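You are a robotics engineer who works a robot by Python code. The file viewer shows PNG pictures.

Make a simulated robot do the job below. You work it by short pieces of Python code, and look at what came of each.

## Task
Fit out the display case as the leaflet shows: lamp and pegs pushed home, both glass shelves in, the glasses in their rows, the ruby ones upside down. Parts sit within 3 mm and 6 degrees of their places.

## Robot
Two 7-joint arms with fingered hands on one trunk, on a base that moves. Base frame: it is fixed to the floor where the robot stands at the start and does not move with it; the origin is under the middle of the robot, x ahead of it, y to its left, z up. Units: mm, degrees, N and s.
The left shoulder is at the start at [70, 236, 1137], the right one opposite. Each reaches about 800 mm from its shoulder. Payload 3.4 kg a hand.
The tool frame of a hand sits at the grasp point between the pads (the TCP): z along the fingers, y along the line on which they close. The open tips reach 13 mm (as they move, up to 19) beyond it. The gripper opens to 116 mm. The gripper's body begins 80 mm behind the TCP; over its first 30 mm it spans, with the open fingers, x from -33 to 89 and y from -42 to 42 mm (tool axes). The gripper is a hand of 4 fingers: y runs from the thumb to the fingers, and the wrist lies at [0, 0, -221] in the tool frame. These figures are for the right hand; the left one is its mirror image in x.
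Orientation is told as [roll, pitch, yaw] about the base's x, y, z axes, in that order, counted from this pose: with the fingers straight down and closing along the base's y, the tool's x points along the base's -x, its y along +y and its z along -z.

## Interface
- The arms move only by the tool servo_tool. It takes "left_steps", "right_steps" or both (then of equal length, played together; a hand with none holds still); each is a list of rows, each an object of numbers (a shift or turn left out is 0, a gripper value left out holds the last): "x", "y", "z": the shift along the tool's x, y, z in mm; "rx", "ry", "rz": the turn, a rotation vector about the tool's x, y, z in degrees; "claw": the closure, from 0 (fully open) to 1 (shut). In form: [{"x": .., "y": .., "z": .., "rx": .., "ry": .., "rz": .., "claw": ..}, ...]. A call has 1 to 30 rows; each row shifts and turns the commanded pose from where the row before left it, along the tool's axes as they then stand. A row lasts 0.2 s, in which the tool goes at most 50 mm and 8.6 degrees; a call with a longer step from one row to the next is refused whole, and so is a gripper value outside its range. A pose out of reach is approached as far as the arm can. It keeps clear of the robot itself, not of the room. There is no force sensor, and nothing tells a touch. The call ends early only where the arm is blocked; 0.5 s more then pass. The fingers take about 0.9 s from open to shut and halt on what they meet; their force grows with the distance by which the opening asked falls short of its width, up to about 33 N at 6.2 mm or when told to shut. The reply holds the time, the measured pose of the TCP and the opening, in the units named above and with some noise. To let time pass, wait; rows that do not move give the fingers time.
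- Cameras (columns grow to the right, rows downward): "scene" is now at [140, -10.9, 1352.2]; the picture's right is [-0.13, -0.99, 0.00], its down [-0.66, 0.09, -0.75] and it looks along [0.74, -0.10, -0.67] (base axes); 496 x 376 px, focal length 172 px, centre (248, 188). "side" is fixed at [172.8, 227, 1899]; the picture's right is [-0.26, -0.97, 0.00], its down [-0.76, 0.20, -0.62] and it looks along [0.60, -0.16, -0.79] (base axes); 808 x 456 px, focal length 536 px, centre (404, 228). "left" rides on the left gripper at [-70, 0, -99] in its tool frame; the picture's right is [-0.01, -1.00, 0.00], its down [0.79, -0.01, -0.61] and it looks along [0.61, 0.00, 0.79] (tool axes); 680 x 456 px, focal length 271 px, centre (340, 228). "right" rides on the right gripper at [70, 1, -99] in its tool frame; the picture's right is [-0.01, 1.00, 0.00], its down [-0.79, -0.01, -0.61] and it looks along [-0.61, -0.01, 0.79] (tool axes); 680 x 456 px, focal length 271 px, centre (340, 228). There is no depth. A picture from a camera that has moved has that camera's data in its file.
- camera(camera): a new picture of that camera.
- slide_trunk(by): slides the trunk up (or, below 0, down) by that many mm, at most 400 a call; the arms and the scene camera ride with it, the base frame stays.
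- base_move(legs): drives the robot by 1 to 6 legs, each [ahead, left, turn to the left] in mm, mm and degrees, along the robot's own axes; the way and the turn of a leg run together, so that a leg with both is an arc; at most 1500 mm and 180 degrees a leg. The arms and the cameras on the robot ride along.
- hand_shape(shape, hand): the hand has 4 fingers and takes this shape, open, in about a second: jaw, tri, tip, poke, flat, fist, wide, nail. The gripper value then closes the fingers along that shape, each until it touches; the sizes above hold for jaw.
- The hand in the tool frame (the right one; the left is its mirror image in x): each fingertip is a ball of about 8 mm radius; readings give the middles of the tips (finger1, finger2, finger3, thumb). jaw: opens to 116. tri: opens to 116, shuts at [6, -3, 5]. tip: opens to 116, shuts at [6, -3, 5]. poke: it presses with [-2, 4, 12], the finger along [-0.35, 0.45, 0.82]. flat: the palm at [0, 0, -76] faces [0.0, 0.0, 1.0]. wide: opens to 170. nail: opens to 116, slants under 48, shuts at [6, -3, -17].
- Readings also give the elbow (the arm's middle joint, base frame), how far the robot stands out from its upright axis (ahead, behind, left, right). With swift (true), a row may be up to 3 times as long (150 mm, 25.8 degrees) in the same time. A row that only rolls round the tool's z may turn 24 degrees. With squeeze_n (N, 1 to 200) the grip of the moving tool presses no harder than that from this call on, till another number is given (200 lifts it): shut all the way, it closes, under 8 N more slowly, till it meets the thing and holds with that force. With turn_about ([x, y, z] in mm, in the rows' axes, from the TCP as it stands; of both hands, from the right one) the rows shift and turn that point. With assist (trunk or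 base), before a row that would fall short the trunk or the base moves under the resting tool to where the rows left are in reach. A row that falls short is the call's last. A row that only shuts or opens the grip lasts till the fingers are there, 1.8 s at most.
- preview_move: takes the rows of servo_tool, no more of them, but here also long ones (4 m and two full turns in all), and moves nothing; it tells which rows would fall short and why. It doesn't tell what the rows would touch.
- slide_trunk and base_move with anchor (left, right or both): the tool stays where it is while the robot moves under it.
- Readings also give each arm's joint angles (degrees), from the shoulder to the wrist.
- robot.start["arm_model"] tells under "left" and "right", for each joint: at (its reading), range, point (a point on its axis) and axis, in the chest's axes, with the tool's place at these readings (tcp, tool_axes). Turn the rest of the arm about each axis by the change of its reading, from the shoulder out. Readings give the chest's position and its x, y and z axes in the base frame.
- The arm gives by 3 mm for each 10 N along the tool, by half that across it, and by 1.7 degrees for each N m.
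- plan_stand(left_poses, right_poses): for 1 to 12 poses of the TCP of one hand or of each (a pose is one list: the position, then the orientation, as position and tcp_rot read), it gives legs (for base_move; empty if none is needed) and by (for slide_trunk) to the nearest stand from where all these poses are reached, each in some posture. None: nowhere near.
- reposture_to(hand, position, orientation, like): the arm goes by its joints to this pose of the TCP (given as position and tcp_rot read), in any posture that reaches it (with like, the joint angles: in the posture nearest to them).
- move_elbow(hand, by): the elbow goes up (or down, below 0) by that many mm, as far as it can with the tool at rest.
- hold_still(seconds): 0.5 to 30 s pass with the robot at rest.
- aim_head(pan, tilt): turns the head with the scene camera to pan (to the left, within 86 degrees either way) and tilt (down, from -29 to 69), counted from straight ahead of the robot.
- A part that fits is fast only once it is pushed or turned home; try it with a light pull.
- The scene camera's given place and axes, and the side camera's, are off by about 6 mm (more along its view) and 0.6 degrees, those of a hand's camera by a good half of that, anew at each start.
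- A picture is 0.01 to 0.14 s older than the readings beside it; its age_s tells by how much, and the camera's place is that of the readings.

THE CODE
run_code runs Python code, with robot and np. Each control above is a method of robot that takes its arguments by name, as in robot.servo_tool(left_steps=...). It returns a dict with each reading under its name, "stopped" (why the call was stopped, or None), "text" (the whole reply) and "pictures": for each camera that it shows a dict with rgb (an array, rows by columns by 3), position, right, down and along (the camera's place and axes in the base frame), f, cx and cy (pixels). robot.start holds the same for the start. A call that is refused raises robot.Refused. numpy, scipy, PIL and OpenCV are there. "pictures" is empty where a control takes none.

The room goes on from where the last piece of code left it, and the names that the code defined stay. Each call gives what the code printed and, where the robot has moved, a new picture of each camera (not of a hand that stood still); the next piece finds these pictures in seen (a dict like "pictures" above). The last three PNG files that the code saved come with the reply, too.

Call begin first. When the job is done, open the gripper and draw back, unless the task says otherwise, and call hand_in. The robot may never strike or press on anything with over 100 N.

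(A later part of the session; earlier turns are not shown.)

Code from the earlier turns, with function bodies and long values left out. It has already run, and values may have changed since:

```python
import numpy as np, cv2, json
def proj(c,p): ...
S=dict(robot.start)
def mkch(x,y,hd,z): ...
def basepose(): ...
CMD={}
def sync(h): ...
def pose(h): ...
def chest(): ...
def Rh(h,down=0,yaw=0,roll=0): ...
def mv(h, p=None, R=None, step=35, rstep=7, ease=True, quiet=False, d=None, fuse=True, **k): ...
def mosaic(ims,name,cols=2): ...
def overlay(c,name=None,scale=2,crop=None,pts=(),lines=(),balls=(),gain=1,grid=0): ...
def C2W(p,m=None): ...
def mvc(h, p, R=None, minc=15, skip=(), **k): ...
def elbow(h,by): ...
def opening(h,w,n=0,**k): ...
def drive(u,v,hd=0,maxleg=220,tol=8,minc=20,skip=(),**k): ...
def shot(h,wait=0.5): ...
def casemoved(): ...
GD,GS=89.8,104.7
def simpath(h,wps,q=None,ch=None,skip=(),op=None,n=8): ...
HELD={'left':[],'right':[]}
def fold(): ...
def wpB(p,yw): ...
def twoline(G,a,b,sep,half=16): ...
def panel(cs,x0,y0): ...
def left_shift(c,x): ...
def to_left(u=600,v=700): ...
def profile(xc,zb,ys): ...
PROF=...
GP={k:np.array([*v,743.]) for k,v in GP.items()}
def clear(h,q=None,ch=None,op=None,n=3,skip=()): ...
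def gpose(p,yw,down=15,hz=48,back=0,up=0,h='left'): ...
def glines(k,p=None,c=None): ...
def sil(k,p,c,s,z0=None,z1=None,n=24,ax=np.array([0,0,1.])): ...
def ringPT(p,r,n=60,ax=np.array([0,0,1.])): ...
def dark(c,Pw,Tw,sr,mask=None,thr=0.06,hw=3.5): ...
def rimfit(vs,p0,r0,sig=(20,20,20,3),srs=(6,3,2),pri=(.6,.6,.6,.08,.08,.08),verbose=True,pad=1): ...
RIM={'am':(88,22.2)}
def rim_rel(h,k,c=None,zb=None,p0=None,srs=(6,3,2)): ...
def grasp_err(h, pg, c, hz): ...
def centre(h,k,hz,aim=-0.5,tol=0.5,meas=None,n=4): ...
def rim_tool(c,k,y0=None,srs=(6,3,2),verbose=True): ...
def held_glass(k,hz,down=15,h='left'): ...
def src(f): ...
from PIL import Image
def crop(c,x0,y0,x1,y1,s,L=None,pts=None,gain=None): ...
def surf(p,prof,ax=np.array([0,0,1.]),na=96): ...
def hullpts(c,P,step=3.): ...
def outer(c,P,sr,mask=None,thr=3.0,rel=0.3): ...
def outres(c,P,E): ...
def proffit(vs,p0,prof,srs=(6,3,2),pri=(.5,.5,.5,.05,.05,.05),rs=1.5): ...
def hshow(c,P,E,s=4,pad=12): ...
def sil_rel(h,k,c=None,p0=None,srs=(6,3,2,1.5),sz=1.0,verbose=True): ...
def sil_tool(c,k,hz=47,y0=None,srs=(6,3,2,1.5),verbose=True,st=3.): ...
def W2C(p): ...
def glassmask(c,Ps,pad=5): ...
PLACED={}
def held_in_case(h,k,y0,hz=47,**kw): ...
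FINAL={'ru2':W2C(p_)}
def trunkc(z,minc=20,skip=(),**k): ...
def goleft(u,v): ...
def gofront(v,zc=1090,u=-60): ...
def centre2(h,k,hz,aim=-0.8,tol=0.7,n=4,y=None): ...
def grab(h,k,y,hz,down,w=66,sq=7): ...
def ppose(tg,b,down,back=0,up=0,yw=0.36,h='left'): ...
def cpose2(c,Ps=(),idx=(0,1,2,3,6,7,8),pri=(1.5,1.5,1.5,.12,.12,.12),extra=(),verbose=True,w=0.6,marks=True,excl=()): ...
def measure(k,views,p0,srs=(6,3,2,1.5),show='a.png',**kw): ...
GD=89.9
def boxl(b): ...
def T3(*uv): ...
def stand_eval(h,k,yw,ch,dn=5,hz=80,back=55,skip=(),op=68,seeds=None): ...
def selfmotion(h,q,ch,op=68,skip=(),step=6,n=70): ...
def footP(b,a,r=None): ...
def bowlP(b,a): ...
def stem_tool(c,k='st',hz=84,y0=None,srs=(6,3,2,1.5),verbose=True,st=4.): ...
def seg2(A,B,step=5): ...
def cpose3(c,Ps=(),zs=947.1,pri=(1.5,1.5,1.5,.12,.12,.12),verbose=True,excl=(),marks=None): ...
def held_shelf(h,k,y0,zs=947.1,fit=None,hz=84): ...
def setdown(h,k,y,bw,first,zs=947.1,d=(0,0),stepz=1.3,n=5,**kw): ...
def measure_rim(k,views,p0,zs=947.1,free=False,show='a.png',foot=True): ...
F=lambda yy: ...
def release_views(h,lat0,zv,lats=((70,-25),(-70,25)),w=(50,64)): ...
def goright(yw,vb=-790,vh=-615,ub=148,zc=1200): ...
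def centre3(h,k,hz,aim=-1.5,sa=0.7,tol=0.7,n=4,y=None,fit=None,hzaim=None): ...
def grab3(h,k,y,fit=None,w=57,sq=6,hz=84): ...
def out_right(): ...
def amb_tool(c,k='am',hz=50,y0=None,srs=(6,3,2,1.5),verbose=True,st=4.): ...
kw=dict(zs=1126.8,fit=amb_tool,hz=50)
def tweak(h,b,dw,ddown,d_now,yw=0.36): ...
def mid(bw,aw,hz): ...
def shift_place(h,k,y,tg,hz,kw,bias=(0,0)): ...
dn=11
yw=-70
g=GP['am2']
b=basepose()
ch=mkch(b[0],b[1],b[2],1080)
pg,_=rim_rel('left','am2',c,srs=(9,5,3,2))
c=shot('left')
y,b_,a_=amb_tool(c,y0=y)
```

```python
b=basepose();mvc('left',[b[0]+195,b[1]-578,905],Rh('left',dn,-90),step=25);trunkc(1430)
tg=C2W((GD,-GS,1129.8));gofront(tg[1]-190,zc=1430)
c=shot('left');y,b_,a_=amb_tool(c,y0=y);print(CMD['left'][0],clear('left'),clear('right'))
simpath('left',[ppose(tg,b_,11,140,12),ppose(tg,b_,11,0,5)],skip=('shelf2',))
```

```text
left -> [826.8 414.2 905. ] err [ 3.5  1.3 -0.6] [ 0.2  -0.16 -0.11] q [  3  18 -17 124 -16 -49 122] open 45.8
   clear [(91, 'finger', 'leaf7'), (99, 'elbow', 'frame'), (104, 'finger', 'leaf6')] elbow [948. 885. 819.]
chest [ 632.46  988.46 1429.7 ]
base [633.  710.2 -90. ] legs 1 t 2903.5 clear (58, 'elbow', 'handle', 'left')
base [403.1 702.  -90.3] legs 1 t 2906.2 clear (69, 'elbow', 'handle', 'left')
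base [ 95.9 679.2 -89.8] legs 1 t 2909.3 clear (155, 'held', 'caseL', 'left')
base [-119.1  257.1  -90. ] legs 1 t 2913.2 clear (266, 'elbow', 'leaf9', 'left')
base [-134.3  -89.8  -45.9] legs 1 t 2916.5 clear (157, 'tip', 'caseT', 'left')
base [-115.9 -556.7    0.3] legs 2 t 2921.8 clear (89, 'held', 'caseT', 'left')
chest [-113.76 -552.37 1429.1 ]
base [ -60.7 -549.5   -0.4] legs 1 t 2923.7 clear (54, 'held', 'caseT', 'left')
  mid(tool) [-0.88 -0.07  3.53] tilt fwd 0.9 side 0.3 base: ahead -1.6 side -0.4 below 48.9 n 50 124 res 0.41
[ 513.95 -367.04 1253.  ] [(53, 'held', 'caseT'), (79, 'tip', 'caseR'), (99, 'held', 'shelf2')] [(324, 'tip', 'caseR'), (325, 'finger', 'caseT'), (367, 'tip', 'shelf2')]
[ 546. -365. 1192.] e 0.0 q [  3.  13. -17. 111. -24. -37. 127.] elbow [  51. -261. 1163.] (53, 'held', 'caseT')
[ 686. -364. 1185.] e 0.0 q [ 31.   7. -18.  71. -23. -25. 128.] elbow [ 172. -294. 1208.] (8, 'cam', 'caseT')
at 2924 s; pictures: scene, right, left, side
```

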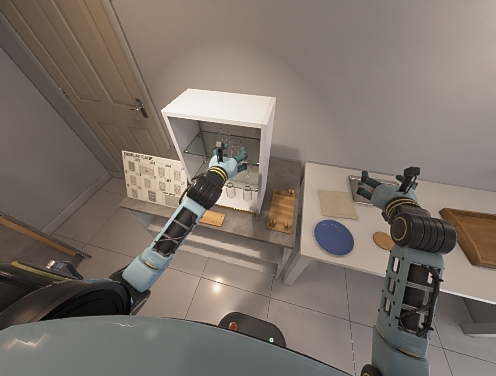

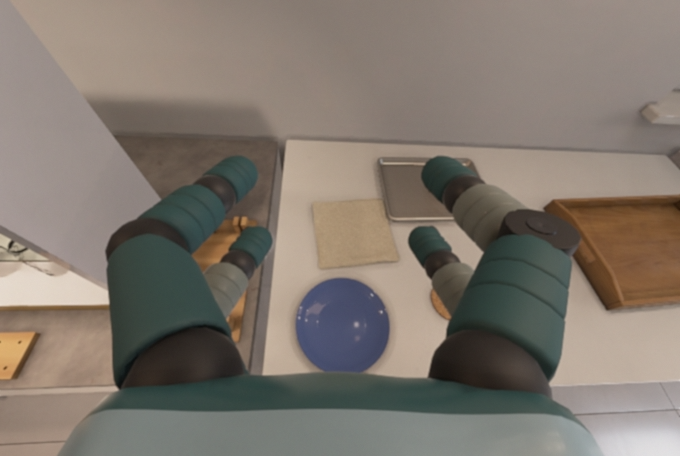

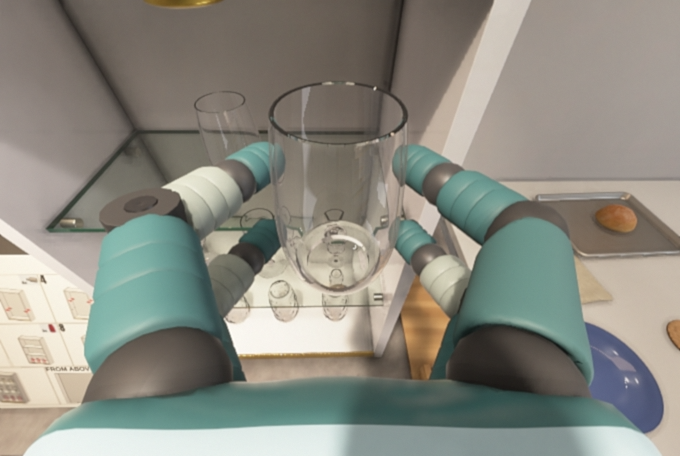

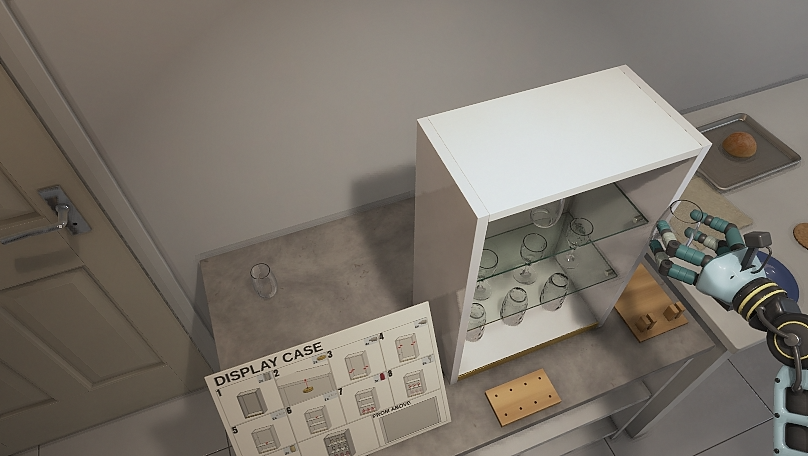

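```python
d2=10.6
def seen_mark(h,k,c,zs):
    cc=cpose3(c,[c['tshow'][:2]],zs,verbose=False);print(k,'seen at',W2C(rim_rel(h,k,cc,p0=PLACED[k])[0]).round(2),'true',W2C(PLACED[k]).round(2))
mvc('left',*ppose(tg,b_,d2,140,12),step=15);y,bw,aw,c=held_shelf('left','am2',y,**kw);seen_mark('left','am3',c,1126.8)
mvc('left',*ppose(tg,b_,d2,70,8),step=15,skip=('shelf2',));y,bw,aw,c=held_shelf('left','am2',y,**kw);seen_mark('left','am3',c,1126.8)
mvc('left',*ppose(tg,b_,d2,0,5),step=10,skip=('shelf2',),minc=4);y,bw,aw,c=held_shelf('left','am2',y,**kw);seen_mark('left','am3',c,1126.8)
Image.fromarray(hshow(*c['tshow'],s=3,pad=30)).save('a.png')
```

```text
left -> [ 545.29 -364.64 1191.59] err [ 2.6  1.6 -1.9] [ 0.15  0.3  -0.07] q [  3  13 -17 110 -24 -36 127] open 45.7
   clear [(37, 'held', 'shelf2'), (55, 'tip', 'caseR'), (73, 'held', 'pegRF2')] elbow [  49. -266. 1162.]
  mid(tool) [-0.95 -0.04  2.98] tilt fwd 0.8 side 0.3 base: ahead -2.0 side -0.3 below 48.8 n 49 120 res 0.25
  cam shift(W) [0.06 0.89 0.36] rot [ 0.11 -0.06  0.05] edges [(17, -0.0), (58, 0.1), (11, -0.0), (53, -0.1)] ridges [(14, -0.1), (14, -0.0), (14, -0.0), (26, 0.1), None]
  base in case [ -48.28 -102.25 1139.91] | by readings [ -48.59 -103.33 1139.4 ] | by CMD [ -50.78 -104.62 1141.97] tilt [0.7 0.2] mid in case [ -47.64 -102.06]
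rim [ 687.81 -259.24 1220.68   21.81] [34] res 0.1
am3 seen at [  89.73    0.31 1129.63] true [  90.2     0.37 1129.8 ]
left -> [ 615.29 -364.2  1187.59] err [ 2.5 -0.2 -0.1] [ 0.17  0.3  -0.28] q [ 16  10 -17  93 -22 -32 126] open 45.7
   clear [(24, 'finger', 'caseR'), (38, 'held', 'pegRF2'), (53, 'cam', 'caseT')] elbow [ 111. -275. 1175.]
  mid(tool) [-0.83 -0.03  4.13] tilt fwd 0.5 side 0.4 base: ahead -0.6 side -0.3 below 49.1 n 53 126 res 0.37
  cam shift(W) [ 0.53  0.25 -0.38] rot [ 0.01 -0.16 -0.02] edges [(9, -0.2), (9, 0.2)] ridges [(10, -0.2), (16, 0.1), (12, -0.2), (6, 0.2), None]
  base in case [  23.94 -104.32 1136.04] | by readings [  23.39 -104.99 1136.41] | by CMD [  20.61 -104.7  1137.64] tilt [0.4 0.3] mid in case [  24.3  -104.06]
rim [ 688.78 -259.7  1220.76   21.82] [44] res 0.19
am3 seen at [  90.7    -0.15 1129.71] true [  90.2     0.37 1129.8 ]
left -> [ 685.29 -363.76 1184.59] err [ 2.6 -0.6 -2.2] [ 0.19  0.3  -0.28] q [ 30   6 -17  71 -23 -24 127] open 45.7
   clear [(10, 'cam', 'caseT'), (24, 'finger', 'caseR'), (29, 'finger', 'am3')] elbow [ 171. -297. 1204.]
  mid(tool) [-0.84 -0.12  4.02] tilt fwd 0.4 side 0.4 base: ahead -0.7 side -0.5 below 49.1 n 55 141 res 0.39
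  cam shift(W) [ 0.25  1.46 -0.01] rot [ 0.   -0.01 -0.01] edges [] ridges [None, (16, 0.1), None, None, None]
  base in case [  93.4  -103.98 1131.98] | by readings [  93.13 -105.47 1131.98] | by CMD [  90.59 -104.85 1134.68] tilt [0.3 0.5] mid in case [  93.69 -103.57]
rim [ 688.92 -259.11 1220.69   21.82] [29] res 0.28
am3 seen at [  90.85    0.43 1129.64] true [  90.2     0.37 1129.8 ]
at 2933 s; pictures: scene, left, side, a.png
```

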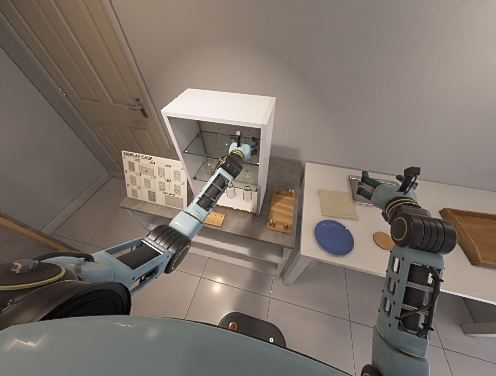

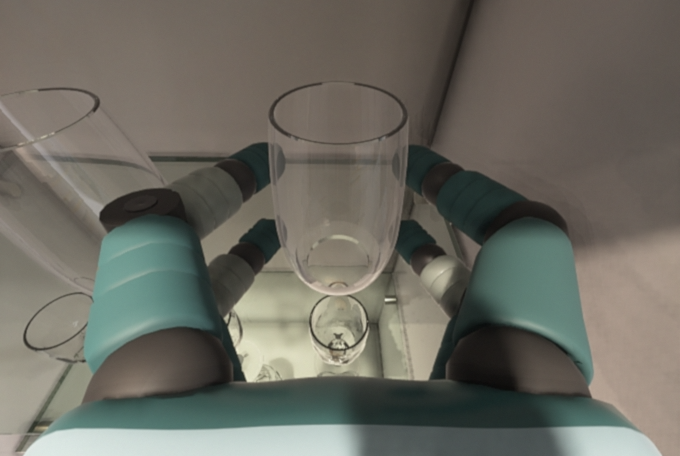

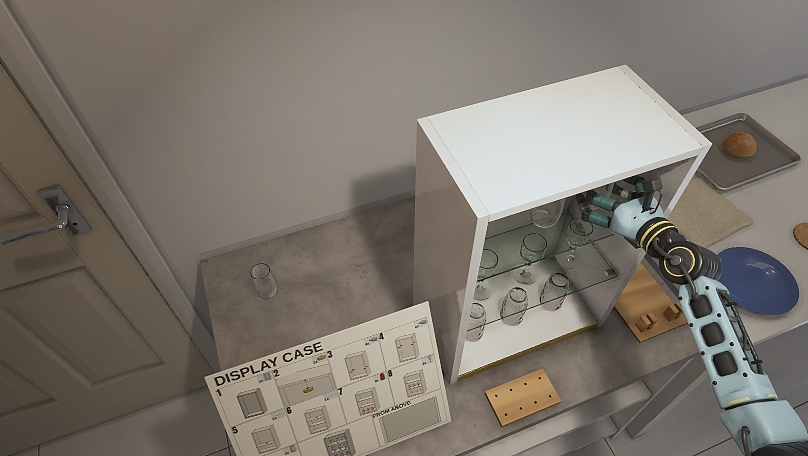

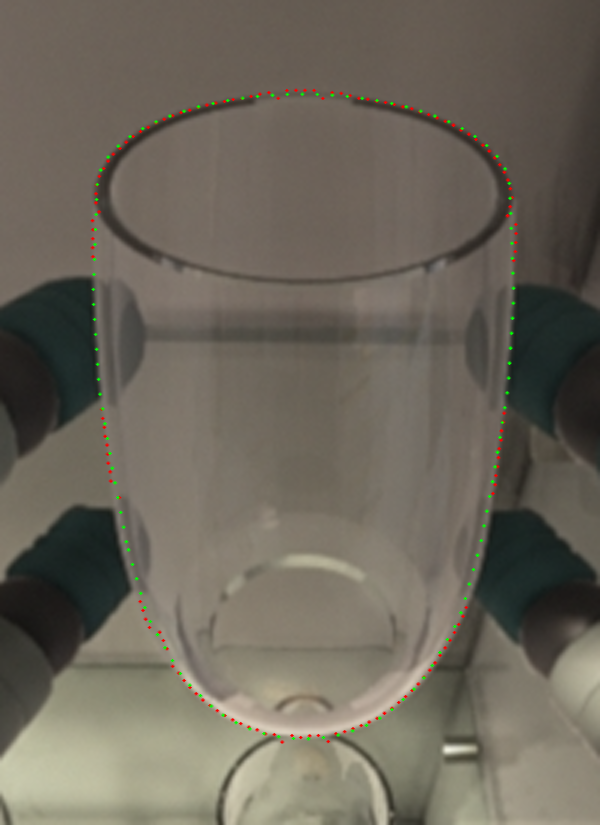

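```python
mv('left',d=[-2.9,-0.8,0.6],step=2,quiet=True);y,bw,aw,c=held_shelf('left','am2',y,**kw);seen_mark('left','am3',c,1126.8)
```

```text
mid(tool) [-0.85 -0.09  4.  ] tilt fwd 0.4 side 0.4 base: ahead -0.6 side -0.4 below 49.1 n 56 143 res 0.42
  cam shift(W) [ 0.25  1.46 -0.01] rot [ 0.   -0.01 -0.01] edges [] ridges [None, (16, 0.1), None, None, None]
  base in case [  90.43 -103.24 1132.69] | by readings [  90.16 -104.74 1132.69] | by CMD [  87.69 -105.54 1135.29] tilt [0.5 0.3] mid in case [  90.84 -102.94]
rim [ 690.73 -257.19 1219.77   21.81] [29] res 0.3
am3 seen at [  92.67    2.34 1128.72] true [  90.2     0.37 1129.8 ]
at 2934 s; pictures: scene, side
```

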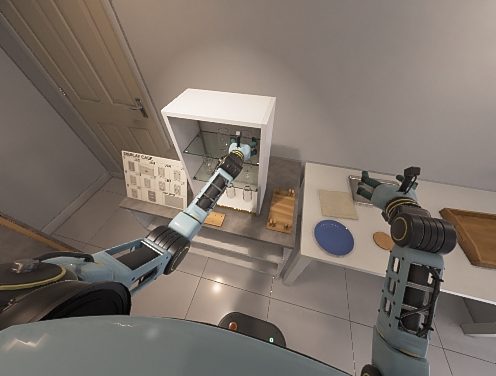

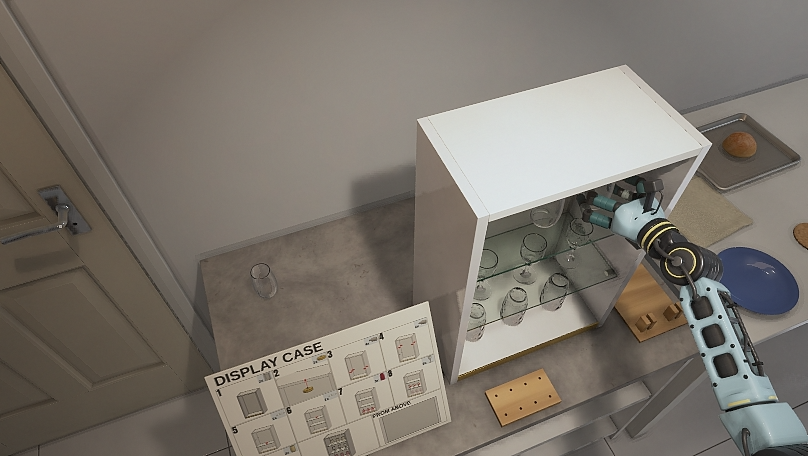

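```python
mv('left',d=[-0.3,-1.2,-1.0],step=2,quiet=True);y,bw,aw,c=held_shelf('left','am2',y,**kw)
y,bw,aw,c=setdown('left','am2',y,bw,bw[2]-1129.8+0.3,n=2,stepz=0.8,**kw)
GP['am2']=tg.copy();VA2=release_views('left',-GS,1195,w=(57,68),lats=((-45,-18),(10,-30)))
p_,pf=measure_rim('am2',VA2,tg,zs=1126.8,show=None);mosaic(VA2[-2:],'a.png')
```

```text
mid(tool) [-0.84 -0.08  4.02] tilt fwd 0.4 side 0.4 base: ahead -0.7 side -0.5 below 49.1 n 56 141 res 0.43
  cam shift(W) [0.81 1.13 0.65] rot [ 0.01 -0.01 -0.  ] edges [] ridges [None, (17, 0.1), (3, 0.1), None, None]
  base in case [  89.77 -104.61 1131.72] | by readings [  88.92 -105.77 1131.05] | by CMD [  87.37 -106.79 1134.27] tilt [0.4 0.5] mid in case [  90.17 -104.13]
  mid(tool) [-0.88 -0.07  4.03] tilt fwd 0.4 side 0.2 base: ahead -0.6 side -0.2 below 49.0 n 55 143 res 0.38
  cam shift(W) [ 0.14  1.49 -0.18] rot [-0.01 -0.01 -0.02] edges [] ridges [None, (17, 0.0), (4, -0.0), None, None]
  base in case [  89.17 -104.8  1130.37] | by readings [  89.03 -106.31 1130.56] | by CMD [  87.4  -106.6  1132.09] tilt [0.4 0.2] mid in case [  89.52 -104.67]
  >> z 1130.37 lag 0.87
left opening 56.9 [[-18.8, 35.7, 4.9], [18.8, 36.0, 4.0], [18.8, -37.9, 5.0], [-18.1, -36.3, 4.2]]
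left opening 67.3 [[-19.5, 42.4, 3.8], [18.6, 40.9, 5.2], [18.2, -42.8, 4.4], [-17.5, -41.6, 5.3]]
  cam shift(W) [ 0.19  1.42 -0.09] rot [-0.   -0.01 -0.01] edges [] ridges [None, (17, 0.0), (3, -0.0), None, None]
  cam shift(W) [ 0.74  0.03 -0.42] rot [ 0.06 -0.09  0.07] edges [(4, -1.0), (7, 0.4)] ridges [(7, -0.5), (16, -0.0), (13, 0.0), (2, 0.7), (7, 0.4)]
  cam shift(W) [ 0.37  1.74 -0.54] rot [ 0.01 -0.13  0.05] edges [(13, 0.0), (50, 0.1), (7, 0.1), (19, -0.1)] ridges [(13, -0.3), (14, -0.0), (19, 0.0), (13, -0.0), (11, 0.1)]
  cam shift(W) [ 0.39  0.56 -0.08] rot [-0.01 -0.07 -0.01] edges [(18, -0.2), (19, 0.2)] ridges [(10, -0.1), (8, -0.1), (32, -0.0), (10, 0.2), (7, 0.0)]
  cam shift(W) [-0.1  -0.08 -0.85] rot [ 0.04 -0.13 -0.02] edges [(23, -0.2), (25, 0.2)] ridges [(7, 0.1), (8, 0.1), (20, 0.0), (19, 0.0), (3, 0.1)]
   view 0 [  91.23 -104.69] 55 res 0.28
   view 1 [  89.99 -104.89] 43 res 0.28
   view 2 [  88.95 -104.76] 35 res 0.19
   view 3 [  89.35 -104.57] 16 res 0.15
   view 4 [  90.02 -104.29] 11 res 0.03
am2 rim fixed [  90.72 -104.78 1220.83] res 0.55
am2 rim free [  91.81 -104.8  1220.39] H 90.59 r 22.17 res 0.44
at 2950 s; pictures: scene, left, side, a.png
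```

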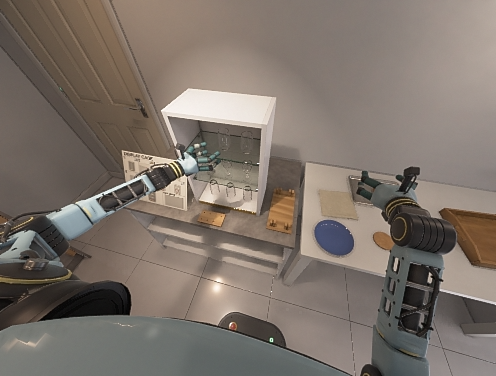

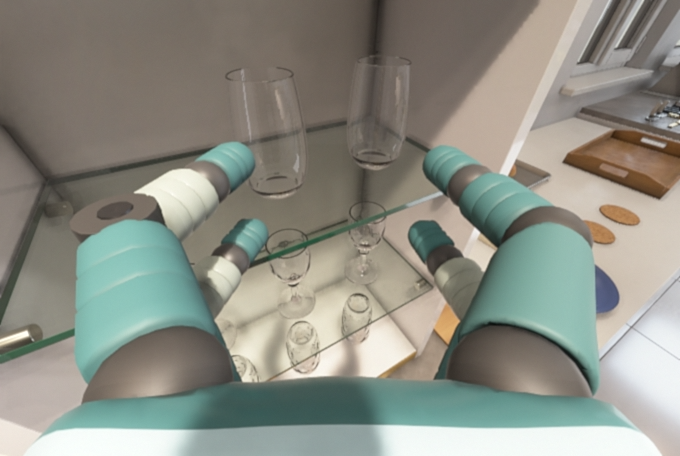

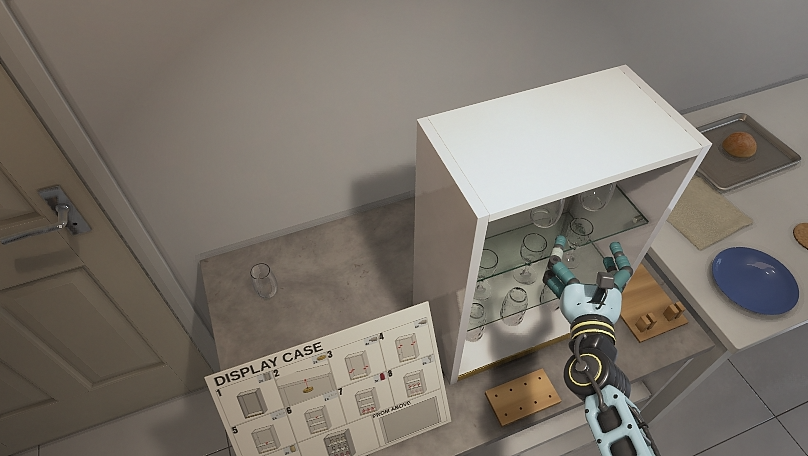

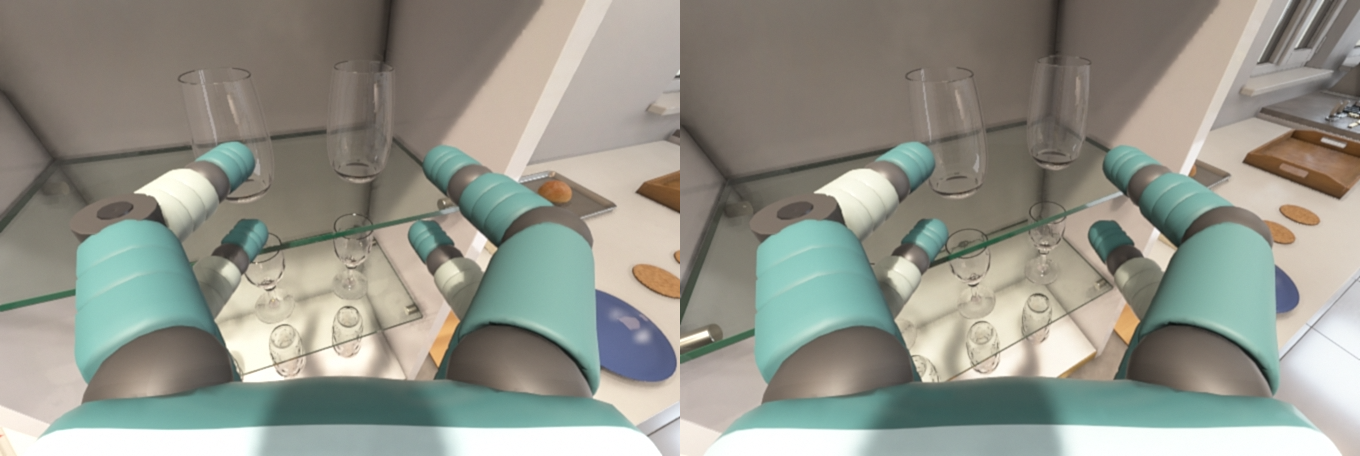

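```python
PLACED['am2']=C2W((90.3,-104.8,1129.8))
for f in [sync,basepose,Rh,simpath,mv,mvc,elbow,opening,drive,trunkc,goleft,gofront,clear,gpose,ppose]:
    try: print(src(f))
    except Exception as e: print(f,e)
print(GP); print(PLACED); print(FINAL); print(HELD)
```

```text
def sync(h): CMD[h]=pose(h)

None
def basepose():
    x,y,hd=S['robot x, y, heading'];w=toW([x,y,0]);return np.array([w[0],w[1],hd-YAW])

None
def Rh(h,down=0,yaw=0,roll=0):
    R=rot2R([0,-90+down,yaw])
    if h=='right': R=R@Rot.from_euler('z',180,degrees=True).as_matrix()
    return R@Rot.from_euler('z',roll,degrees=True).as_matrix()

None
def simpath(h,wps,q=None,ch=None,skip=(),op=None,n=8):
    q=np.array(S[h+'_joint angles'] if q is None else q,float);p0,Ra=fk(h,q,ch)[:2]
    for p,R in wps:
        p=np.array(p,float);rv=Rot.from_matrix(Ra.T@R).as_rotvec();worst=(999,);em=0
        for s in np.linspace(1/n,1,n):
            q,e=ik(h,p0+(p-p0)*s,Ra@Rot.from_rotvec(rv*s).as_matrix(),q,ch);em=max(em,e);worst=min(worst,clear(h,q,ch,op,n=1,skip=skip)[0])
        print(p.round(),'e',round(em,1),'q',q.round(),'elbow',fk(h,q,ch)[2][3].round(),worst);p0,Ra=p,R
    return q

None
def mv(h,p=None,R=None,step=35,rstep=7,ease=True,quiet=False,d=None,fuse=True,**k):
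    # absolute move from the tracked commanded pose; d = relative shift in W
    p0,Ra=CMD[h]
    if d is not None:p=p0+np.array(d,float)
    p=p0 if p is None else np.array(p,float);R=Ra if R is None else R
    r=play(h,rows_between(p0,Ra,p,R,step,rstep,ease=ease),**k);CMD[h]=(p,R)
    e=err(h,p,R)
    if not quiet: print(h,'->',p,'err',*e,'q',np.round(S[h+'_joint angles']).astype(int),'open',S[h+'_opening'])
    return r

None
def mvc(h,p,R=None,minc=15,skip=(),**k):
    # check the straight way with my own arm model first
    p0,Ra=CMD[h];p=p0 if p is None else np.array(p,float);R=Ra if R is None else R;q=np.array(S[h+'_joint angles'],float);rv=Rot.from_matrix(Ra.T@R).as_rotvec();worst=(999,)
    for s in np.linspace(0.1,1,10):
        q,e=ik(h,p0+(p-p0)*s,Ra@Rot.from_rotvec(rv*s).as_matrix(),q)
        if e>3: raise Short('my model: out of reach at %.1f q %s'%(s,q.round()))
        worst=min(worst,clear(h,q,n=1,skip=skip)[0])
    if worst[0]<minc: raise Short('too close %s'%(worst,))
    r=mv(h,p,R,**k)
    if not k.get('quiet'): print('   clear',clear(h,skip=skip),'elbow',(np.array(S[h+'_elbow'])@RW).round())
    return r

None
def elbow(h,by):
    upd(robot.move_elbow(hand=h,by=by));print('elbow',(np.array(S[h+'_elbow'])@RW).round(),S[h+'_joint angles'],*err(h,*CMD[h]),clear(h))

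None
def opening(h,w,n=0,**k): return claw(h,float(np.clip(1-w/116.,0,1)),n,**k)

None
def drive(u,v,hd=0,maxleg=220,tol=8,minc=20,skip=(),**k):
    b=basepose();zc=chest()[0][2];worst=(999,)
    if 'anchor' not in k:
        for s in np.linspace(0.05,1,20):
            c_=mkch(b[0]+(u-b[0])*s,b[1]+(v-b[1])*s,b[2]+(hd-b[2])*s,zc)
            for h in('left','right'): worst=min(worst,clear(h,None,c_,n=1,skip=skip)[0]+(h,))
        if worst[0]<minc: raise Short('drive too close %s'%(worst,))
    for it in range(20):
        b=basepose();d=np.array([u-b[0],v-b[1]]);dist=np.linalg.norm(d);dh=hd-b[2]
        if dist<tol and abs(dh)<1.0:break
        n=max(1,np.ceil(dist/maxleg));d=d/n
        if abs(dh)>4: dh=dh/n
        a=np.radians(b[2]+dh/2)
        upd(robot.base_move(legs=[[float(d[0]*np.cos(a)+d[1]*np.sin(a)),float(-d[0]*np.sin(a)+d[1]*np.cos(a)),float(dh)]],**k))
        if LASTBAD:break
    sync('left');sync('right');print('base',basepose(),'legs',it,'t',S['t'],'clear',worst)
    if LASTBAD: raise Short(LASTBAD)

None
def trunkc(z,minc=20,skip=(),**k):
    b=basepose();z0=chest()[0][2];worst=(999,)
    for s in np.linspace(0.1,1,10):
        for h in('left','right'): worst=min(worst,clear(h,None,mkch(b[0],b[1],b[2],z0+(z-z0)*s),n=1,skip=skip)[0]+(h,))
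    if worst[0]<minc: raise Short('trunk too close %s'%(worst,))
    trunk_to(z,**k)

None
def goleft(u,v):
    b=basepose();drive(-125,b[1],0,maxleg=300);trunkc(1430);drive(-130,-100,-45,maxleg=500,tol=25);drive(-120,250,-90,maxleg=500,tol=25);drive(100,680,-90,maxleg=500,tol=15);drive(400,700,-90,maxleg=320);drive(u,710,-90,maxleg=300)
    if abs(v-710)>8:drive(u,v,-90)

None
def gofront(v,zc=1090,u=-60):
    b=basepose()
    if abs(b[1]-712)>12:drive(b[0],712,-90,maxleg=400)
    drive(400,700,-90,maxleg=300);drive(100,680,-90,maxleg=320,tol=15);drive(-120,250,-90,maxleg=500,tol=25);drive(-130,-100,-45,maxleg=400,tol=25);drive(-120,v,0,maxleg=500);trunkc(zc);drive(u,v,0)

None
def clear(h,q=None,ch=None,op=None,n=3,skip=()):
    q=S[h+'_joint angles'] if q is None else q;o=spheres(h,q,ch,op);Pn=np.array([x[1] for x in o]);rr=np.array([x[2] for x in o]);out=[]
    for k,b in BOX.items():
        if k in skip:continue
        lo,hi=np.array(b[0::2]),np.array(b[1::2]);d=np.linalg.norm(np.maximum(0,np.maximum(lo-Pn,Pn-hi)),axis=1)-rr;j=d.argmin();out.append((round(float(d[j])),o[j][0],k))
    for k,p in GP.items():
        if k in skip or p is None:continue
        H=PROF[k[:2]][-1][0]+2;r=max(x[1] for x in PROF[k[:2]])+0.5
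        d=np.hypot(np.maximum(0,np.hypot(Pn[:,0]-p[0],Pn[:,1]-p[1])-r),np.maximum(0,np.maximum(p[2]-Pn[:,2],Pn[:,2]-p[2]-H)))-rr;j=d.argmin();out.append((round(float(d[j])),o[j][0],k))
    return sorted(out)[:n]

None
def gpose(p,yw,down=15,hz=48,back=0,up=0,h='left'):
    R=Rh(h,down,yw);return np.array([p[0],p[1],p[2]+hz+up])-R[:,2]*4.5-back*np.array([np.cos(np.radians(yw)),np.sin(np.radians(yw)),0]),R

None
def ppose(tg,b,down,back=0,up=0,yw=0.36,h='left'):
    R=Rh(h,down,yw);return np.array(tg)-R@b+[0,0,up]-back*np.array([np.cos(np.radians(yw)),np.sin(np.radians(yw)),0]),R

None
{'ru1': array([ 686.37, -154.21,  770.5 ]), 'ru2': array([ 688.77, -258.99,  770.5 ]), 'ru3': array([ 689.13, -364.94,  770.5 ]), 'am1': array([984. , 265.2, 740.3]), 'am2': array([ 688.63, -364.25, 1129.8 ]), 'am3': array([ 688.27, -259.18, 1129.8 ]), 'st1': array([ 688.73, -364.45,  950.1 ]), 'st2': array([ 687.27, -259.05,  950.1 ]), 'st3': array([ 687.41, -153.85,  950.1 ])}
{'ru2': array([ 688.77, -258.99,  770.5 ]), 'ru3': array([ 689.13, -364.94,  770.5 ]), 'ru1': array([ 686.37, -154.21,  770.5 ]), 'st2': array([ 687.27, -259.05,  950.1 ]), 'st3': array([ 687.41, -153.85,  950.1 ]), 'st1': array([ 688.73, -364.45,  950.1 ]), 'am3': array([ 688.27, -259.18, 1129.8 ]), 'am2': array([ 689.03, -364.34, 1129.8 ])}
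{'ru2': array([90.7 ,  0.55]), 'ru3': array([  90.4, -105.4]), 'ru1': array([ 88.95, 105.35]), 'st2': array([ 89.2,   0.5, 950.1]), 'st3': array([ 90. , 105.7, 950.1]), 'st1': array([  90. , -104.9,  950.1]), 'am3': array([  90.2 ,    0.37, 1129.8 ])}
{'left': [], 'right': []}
at 2950 s; pictures: none, as the robot has not moved
```

```python
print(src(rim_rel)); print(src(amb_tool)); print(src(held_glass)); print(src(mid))
FINAL['am2']=np.array([90.3,-104.8,1129.8]);GP['am2']=PLACED['am2'].copy()
print(basepose(),chest()[0],S['left_joint angles'],CMD['left'][0],pose('left')[0])
b0=basepose()
simpath('left',[(C2W((-70,-90,1215)),Rh('left',12,0)),([b0[0]+578,b0[1]+190,1250],Rh('left',12,0))])
print(pose('right'),S['right_joint angles'])
```

```text
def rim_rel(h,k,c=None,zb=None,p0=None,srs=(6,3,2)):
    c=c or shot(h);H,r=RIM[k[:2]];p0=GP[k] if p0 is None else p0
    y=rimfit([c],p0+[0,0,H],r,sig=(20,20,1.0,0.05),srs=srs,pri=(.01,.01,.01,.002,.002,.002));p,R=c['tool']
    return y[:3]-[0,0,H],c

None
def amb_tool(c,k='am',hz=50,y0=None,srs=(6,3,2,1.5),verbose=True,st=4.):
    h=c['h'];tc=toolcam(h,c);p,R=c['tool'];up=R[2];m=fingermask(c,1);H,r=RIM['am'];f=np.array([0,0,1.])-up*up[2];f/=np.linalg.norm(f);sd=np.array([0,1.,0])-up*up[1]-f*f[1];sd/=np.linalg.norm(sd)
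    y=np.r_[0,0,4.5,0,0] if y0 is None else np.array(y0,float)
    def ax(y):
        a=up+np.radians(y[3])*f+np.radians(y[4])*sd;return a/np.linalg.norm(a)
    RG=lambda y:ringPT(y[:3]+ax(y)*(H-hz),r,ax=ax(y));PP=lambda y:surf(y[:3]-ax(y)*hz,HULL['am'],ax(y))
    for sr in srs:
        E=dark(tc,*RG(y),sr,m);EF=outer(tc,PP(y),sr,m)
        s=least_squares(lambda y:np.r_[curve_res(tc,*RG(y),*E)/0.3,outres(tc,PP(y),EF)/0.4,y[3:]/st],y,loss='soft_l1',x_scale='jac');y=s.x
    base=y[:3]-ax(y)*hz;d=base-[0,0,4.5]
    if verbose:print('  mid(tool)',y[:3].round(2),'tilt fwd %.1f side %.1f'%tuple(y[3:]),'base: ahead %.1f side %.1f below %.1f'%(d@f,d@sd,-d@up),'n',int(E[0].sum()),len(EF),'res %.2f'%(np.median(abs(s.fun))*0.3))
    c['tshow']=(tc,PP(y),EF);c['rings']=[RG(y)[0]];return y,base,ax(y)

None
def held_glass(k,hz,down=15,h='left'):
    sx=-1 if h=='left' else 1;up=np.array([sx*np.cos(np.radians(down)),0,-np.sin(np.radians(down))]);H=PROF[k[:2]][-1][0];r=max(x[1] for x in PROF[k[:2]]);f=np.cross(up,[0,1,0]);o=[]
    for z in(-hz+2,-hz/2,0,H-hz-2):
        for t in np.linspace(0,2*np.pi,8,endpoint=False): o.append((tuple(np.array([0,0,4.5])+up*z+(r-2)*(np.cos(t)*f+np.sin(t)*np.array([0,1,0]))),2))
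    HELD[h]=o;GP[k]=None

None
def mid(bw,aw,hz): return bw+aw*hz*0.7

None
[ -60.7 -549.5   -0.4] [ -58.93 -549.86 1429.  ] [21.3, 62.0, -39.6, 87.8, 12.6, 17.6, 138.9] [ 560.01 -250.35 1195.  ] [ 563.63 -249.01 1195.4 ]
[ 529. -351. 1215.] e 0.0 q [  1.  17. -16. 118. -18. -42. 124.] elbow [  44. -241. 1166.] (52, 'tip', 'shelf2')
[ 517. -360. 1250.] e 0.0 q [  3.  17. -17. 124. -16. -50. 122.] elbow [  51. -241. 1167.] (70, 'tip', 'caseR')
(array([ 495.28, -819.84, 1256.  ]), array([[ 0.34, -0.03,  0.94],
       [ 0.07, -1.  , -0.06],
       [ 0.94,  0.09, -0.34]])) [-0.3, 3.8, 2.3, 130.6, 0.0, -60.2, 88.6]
at 2950 s; pictures: none, as the robot has not moved
```

```python
mvc('left',C2W((-70,-90,1215)),Rh('left',12,0),step=20)
mvc('left',[b0[0]+560,b0[1]+190,1250],Rh('left',15,0),step=20)
elbow('left',-60)
print(casemoved())
```

```text
left -> [ 528.64 -350.55 1215.  ] err [ 2.3  1.4 -0.2] [-0.17  0.2   0.22] q [  2  20 -17 118 -18 -43 127] open 67.8
   clear [(70, 'tip', 'caseR'), (89, 'tip', 'caseT'), (98, 'tip', 'shelf2')] elbow [  48. -229. 1171.]
left -> [ 499.3 -359.5 1250. ] err [ 1.3  1.  -1.6] [0.1  0.1  0.19] q [  3  22 -18 128 -14 -56 124] open 67.8
   clear [(89, 'tip', 'caseR'), (89, 'tip', 'caseT'), (142, 'tip', 'shelf2')] elbow [  47. -219. 1174.]
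!! left hand out of reach, approached as far as the arm can : row 1
elbow [  34. -271. 1161.] [-0.7, 10.6, -12.5, 128.1, -12.5, -53.1, 110.9] [ 1.5  1.3 -1.3] [0.1  0.1  0.19] [(89, 'tip', 'caseR'), (89, 'tip', 'caseT'), (142, 'tip', 'shelf2')]
[[0.0, 0.0], [0.0, 0.0], [0.0, 0.0], [0.0, 0.0]]
at 2955 s; pictures: scene, left, side
```

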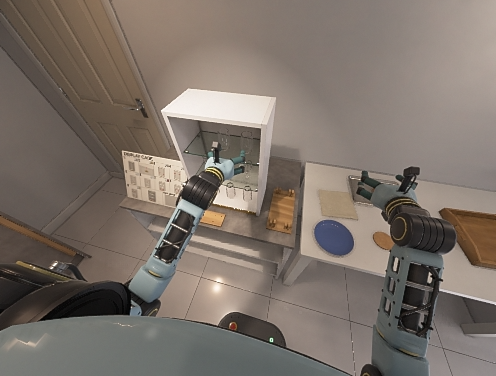

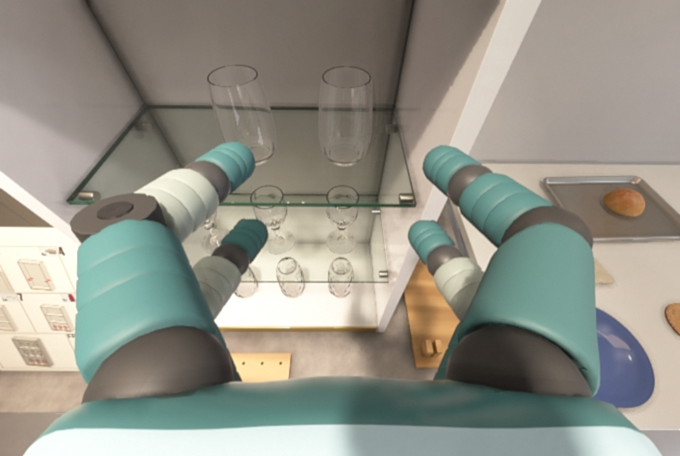

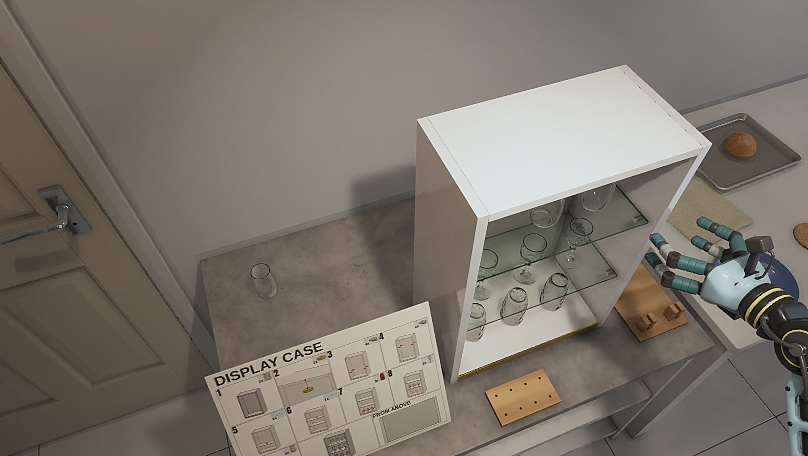

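```python
goleft(635,720)
print(basepose(),chest()[0])
```

```text
base [-126.2 -555.    -0.2] legs 1 t 2956.5 clear (93, 'tip', 'caseR', 'left')
chest [-122.16 -551.01 1428.4 ]
base [-132.  -101.2  -44.4] legs 1 t 2959.1 clear (110, 'tip', 'caseT', 'left')
base [-125.8  236.2  -89.6] legs 1 t 2962.1 clear (163, 'tip', 'caseT', 'left')
base [ 99.2 677.6 -90.3] legs 1 t 2965.5 clear (290, 'elbow', 'leaf8', 'left')
base [403.1 696.8 -89.9] legs 1 t 2968.2 clear (180, 'tip', 'caseL', 'left')
base [634.4 717.1 -90. ] legs 1 t 2970.2 clear (84, 'elbow', 'handle', 'left')
base [634.4 717.1 -90. ] legs 0 t 2970.2 clear (84, 'elbow', 'handle', 'left')
[634.4 717.1 -90. ] [ 633.5   710.45 1428.4 ]
at 2970 s; pictures: scene, right, left, side
```

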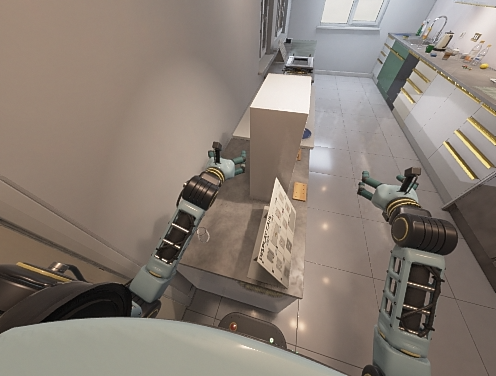

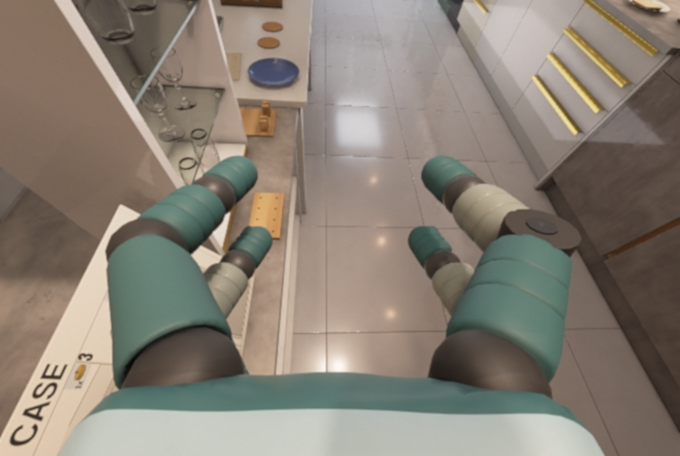

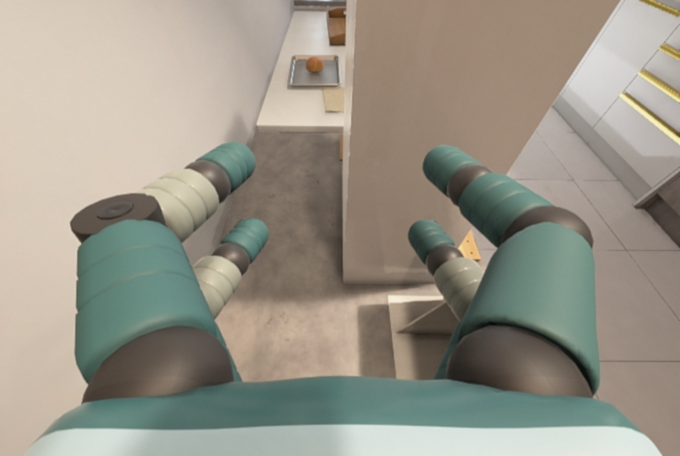

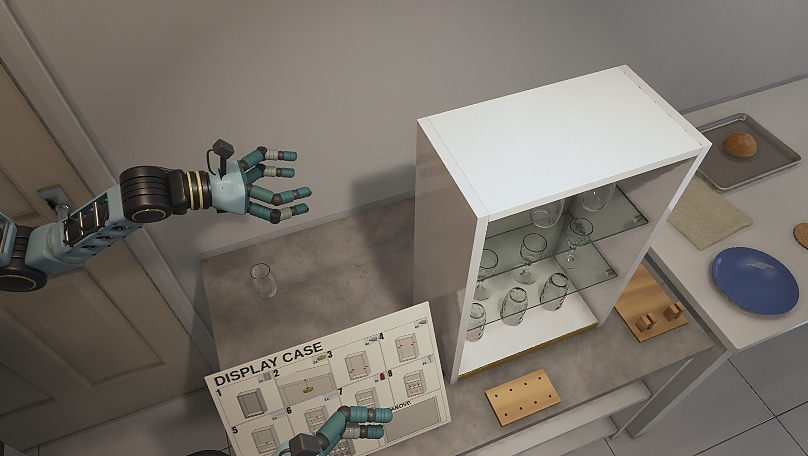

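```python
k='am1';g=GP[k].copy();dn=11
b=basepose();q0=np.array(S['left_joint angles'],float)
for (bu,bv) in[(635,900),(635,860),(660,880)]:
  for yw in(-70,-76,-82):
    ch=mkch(bu,bv,-90,1080);print('--- base',bu,bv,'yw',yw,'start',clear('left',q0,ch),clear('right',None,ch))
    simpath('left',[gpose(g,yw,dn,49,90,110),gpose(g,yw,dn,49,68,0),gpose(g,yw,dn,49,0,0),gpose(g,yw,dn,49,0,115),([bu+195,bv-578,905],Rh('left',dn,-90))],q=q0,ch=ch,skip=('am1',),op=80)
```

```text
--- base 635 900 yw -70 start [(72, 'finger', 'leaf7'), (88, 'finger', 'leaf6'), (103, 'finger', 'leaf5')] [(129, 'finger', 'leaf1'), (129, 'finger', 'leaf2'), (134, 'finger', 'leaf3')]
[952. 354. 900.] e 0.0 q [ -6.   6.  -1. 128. -27. -49. 119.] elbow [900. 830. 807.] (83, 'finger', 'leaf7')
[959. 333. 790.] e 0.0 q [ -8.   0.   2. 108. -39. -28. 130.] elbow [873. 841. 806.] (13, 'box', 'table')
[982. 269. 790.] e 0.0 q [  5.   4.   3.  94. -37. -26. 130.] elbow [890. 777. 812.] (7, 'box', 'table')
[982. 269. 905.] e 0.0 q [ 11.  11.  -0. 109. -21. -47. 120.] elbow [924. 751. 823.] (21, 'box', 'table')
[830. 322. 905.] e 0.0 q [  1.  12. -13. 124. -14. -47. 115.] elbow [921. 797. 812.] (68, 'finger', 'leaf7')
--- base 635 900 yw -76 start [(72, 'finger', 'leaf7'), (88, 'finger', 'leaf6'), (103, 'finger', 'leaf5')] [(129, 'finger', 'leaf1'), (129, 'finger', 'leaf2'), (134, 'finger', 'leaf3')]
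[961. 357. 900.] e 0.0 q [ -9.  13.   3. 129. -14. -46. 116.] elbow [935. 843. 813.] (84, 'finger', 'leaf7')
[966. 335. 790.] e 0.0 q [-10.   6.   4. 109. -24. -24. 121.] elbow [902. 850. 808.] (17, 'box', 'table')
[983. 269. 790.] e 0.0 q [  4.   9.   3.  94. -22. -23. 121.] elbow [914. 784. 813.] (7, 'box', 'table')
[983. 269. 905.] e 0.0 q [ 10.  17.   0. 109. -10. -44. 116.] elbow [951. 760. 827.] (21, 'box', 'table')
[830. 322. 905.] e 0.0 q [  1.  11. -13. 124. -14. -47. 114.] elbow [918. 798. 812.] (68, 'finger', 'leaf7')
--- base 635 900 yw -82 start [(72, 'finger', 'leaf7'), (88, 'finger', 'leaf6'), (103, 'finger', 'leaf5')] [(129, 'finger', 'leaf1'), (129, 'finger', 'leaf2'), (134, 'finger', 'leaf3')]
[971. 359. 900.] e 0.0 q [-11.  21.   7. 129.  -0. -42. 113.] elbow [973. 854. 826.] (72, 'elbow', 'frame')
[974. 337. 790.] e 0.0 q [-12.  14.   5. 109.  -9. -21. 113.] elbow [938. 857. 815.] (20, 'box', 'table')
[983. 270. 790.] e 0.0 q [  3.  16.   1.  94.  -7. -20. 113.] elbow [945. 789. 819.] (7, 'box', 'table')
[983. 270. 905.] e 0.0 q [  8.  23.   1. 109.   1. -40. 112.] elbow [979. 767. 836.] (21, 'box', 'table')
[830. 322. 905.] e 0.0 q [  1.  11. -13. 124. -14. -47. 113.] elbow [914. 799. 811.] (68, 'finger', 'leaf7')
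--- base 635 860 yw -70 start [(72, 'finger', 'leaf7'), (88, 'finger', 'leaf6'), (93, 'tip', 'am1')] [(129, 'finger', 'leaf1'), (129, 'finger', 'leaf2'), (134, 'finger', 'leaf3')]
[952. 354. 900.] e 0.0 q [-14.   6.  -0. 136. -27. -49. 119.] elbow [901. 832. 810.] (83, 'finger', 'leaf7')
[959. 333. 790.] e 0.0 q [-16.  -0.   3. 116. -40. -27. 130.] elbow [870. 841. 810.] (13, 'box', 'table')
[982. 269. 790.] e 0.0 q [ -3.   4.   4. 103. -35. -27. 130.] elbow [892. 777. 807.] (7, 'box', 'table')
[982. 269. 905.] e 0.0 q [  3.  12.   1. 118. -20. -49. 120.] elbow [929. 748. 815.] (21, 'box', 'table')
[830. 282. 905.] e 0.0 q [  2.  12. -14. 124. -15. -47. 115.] elbow [923. 757. 813.] (68, 'finger', 'leaf7')
--- base 635 860 yw -76 start [(72, 'finger', 'leaf7'), (88, 'finger', 'leaf6'), (93, 'tip', 'am1')] [(129, 'finger', 'leaf1'), (129, 'finger', 'leaf2'), (134, 'finger', 'leaf3')]
[961. 357. 900.] e 0.0 q [-18.  13.   5. 137. -14. -45. 117.] elbow [936. 845. 819.] (84, 'finger', 'leaf7')
[966. 335. 790.] e 0.0 q [-18.   5.   5. 117. -24. -23. 121.] elbow [899. 850. 813.] (17, 'box', 'table')
[983. 269. 790.] e 0.0 q [ -4.   9.   4. 104. -21. -24. 121.] elbow [916. 784. 809.] (7, 'box', 'table')
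[983. 269. 905.] e 0.0 q [  1.  18.   2. 119. -10. -45. 117.] elbow [956. 757. 821.] (21, 'box', 'table')
[830. 282. 905.] e 0.0 q [  1.  12. -13. 124. -14. -47. 114.] elbow [920. 757. 812.] (68, 'finger', 'leaf7')
--- base 635 860 yw -82 start [(72, 'finger', 'leaf7'), (88, 'finger', 'leaf6'), (93, 'tip', 'am1')] [(129, 'finger', 'leaf1'), (129, 'finger', 'leaf2'), (134, 'finger', 'leaf3')]
[971. 359. 900.] e 0.0 q [-21.  21.  11. 137.  -0. -40. 114.] elbow [973. 857. 833.] (72, 'elbow', 'frame')
[974. 337. 790.] e 0.0 q [-20.  13.   7. 117.  -9. -20. 114.] elbow [936. 857. 821.] (20, 'box', 'table')
[983. 270. 790.] e 0.0 q [ -6.  16.   3. 103.  -7. -21. 114.] elbow [947. 789. 816.] (7, 'box', 'table')
[983. 270. 905.] e 0.0 q [ -0.  24.   4. 119.   2. -42. 113.] elbow [984. 765. 832.] (21, 'box', 'table')
[830. 282. 905.] e 0.0 q [  1.  11. -13. 124. -14. -47. 113.] elbow [915. 758. 811.] (68, 'elbow', 'frame')
--- base 660 880 yw -70 start [(81, 'tip', 'am1'), (97, 'finger', 'leaf7'), (105, 'elbow', 'frame')] [(107, 'finger', 'leaf2'), (110, 'finger', 'leaf3'), (111, 'finger', 'leaf1')]
[952. 354. 900.] e 0.0 q [-10.   3.  -5. 132. -33. -50. 120.] elbow [909. 829. 806.] (105, 'finger', 'leaf7')
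[959. 333. 790.] e 0.0 q [-12.  -2.  -1. 112. -46. -29. 134.] elbow [886. 841. 807.] (13, 'box', 'table')
[982. 269. 790.] e 0.0 q [  1.   2.   1.  99. -41. -29. 133.] elbow [905. 777. 808.] (7, 'box', 'table')
[982. 269. 905.] e 0.0 q [  8.   9.  -3. 114. -25. -49. 121.] elbow [936. 747. 816.] (21, 'box', 'table')
[855. 302. 905.] e 0.0 q [  1.  12. -14. 124. -15. -47. 115.] elbow [947. 777. 813.] (93, 'finger', 'leaf7')
--- base 660 880 yw -76 start [(81, 'tip', 'am1'), (97, 'finger', 'leaf7'), (105, 'elbow', 'frame')] [(107, 'finger', 'leaf2'), (110, 'finger', 'leaf3'), (111, 'finger', 'leaf1')]
[961. 357. 900.] e 0.0 q [-12.  10.  -0. 134. -19. -47. 117.] elbow [944. 841. 811.] (100, 'elbow', 'frame')
[966. 335. 790.] e 0.0 q [-14.   3.   2. 114. -30. -25. 124.] elbow [911. 850. 808.] (17, 'box', 'table')
[983. 269. 790.] e 0.0 q [ -0.   6.   1. 100. -27. -25. 124.] elbow [926. 784. 808.] (7, 'box', 'table')
[983. 269. 905.] e 0.0 q [  6.  14.  -1. 115. -14. -46. 117.] elbow [963. 755. 820.] (21, 'box', 'table')
[855. 302. 905.] e 0.0 q [  1.  12. -13. 124. -14. -47. 114.] elbow [945. 777. 812.] (84, 'elbow', 'frame')
--- base 660 880 yw -82 start [(81, 'tip', 'am1'), (97, 'finger', 'leaf7'), (105, 'elbow', 'frame')] [(107, 'finger', 'leaf2'), (110, 'finger', 'leaf3'), (111, 'finger', 'leaf1')]
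[971. 359. 900.] e 0.0 q [-15.  18.   4. 134.  -6. -43. 114.] elbow [981. 851. 822.] (64, 'elbow', 'frame')
[974. 337. 790.] e 0.0 q [-16.  10.   3. 114. -15. -22. 116.] elbow [946. 856. 814.] (20, 'box', 'table')
[983. 270. 790.] e 0.0 q [ -1.  12.   1. 100. -13. -22. 116.] elbow [955. 789. 813.] (7, 'box', 'table')
[983. 270. 905.] e 0.0 q [  5.  20.  -0. 115.  -3. -43. 114.] elbow [991. 762. 827.] (21, 'box', 'table')
[855. 302. 905.] e 0.0 q [  1.  11. -13. 124. -14. -47. 113.] elbow [941. 778. 811.] (60, 'elbow', 'frame')
at 2970 s; pictures: none, as the robot has not moved
```

```python
yw=-78
drive(635,900,-90);trunkc(1080);opening('left',80)
mvc('left',*gpose(g,yw,dn,49,90,110),step=20)
mvc('left',*gpose(g,yw,dn,49,68,0),minc=5,step=15)
c=shot('left');pn,c=rim_rel('left',k,c,srs=(9,5,3,2));print(pn,g)
H,r=RIM['am']
uv=proj(c,surf(pn,PROF['am'],na=24));x0,y0=np.maximum(0,uv.min(0)-25).astype(int);x1,y1=(uv.max(0)+25).astype(int)
mosaic([crop(c,x0,y0,x1,y1,3,[ringPT(pn+[0,0,H],r,40)[0],ringPT(pn,PROF['am'][0][1],40)[0]])],'a.png',cols=1)
```

```text
base [637.5 902.3 -90. ] legs 1 t 2972.5 clear (84, 'elbow', 'handle', 'left')
chest [ 636.62  896.9  1082.  ]
left opening 79.4 [[-19.7, 47.1, 5.1], [18.7, 47.1, 4.6], [19.1, -47.4, 5.0], [-17.7, -48.1, 5.1]]
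left -> [964.37 357.55 900.16] err [ 1.  -2.2 -2.4] [-0.07 -0.17  0.19] q [-10  15   4 130 -10 -44 114] open 79.4
   clear [(80, 'tip', 'am1'), (93, 'wrist', 'handle'), (97, 'finger', 'frame')] elbow [946. 848. 817.]
left -> [968.94 336.03 790.16] err [ 0.3  0.1 -3. ] [-0.07 -0.17  0.19] q [-11   7   5 110 -19 -22 117] open 79.4
   clear [(18, 'box', 'table'), (45, 'tip', 'am1'), (98, 'finger', 'frame')] elbow [906. 854. 809.]
rim [984.2  265.84 831.45  21.82] [37] res 0.08
[984.2  265.84 740.4 ] [984.  265.2 740.3]
at 2984 s; pictures: scene, right, left, side, a.png
```

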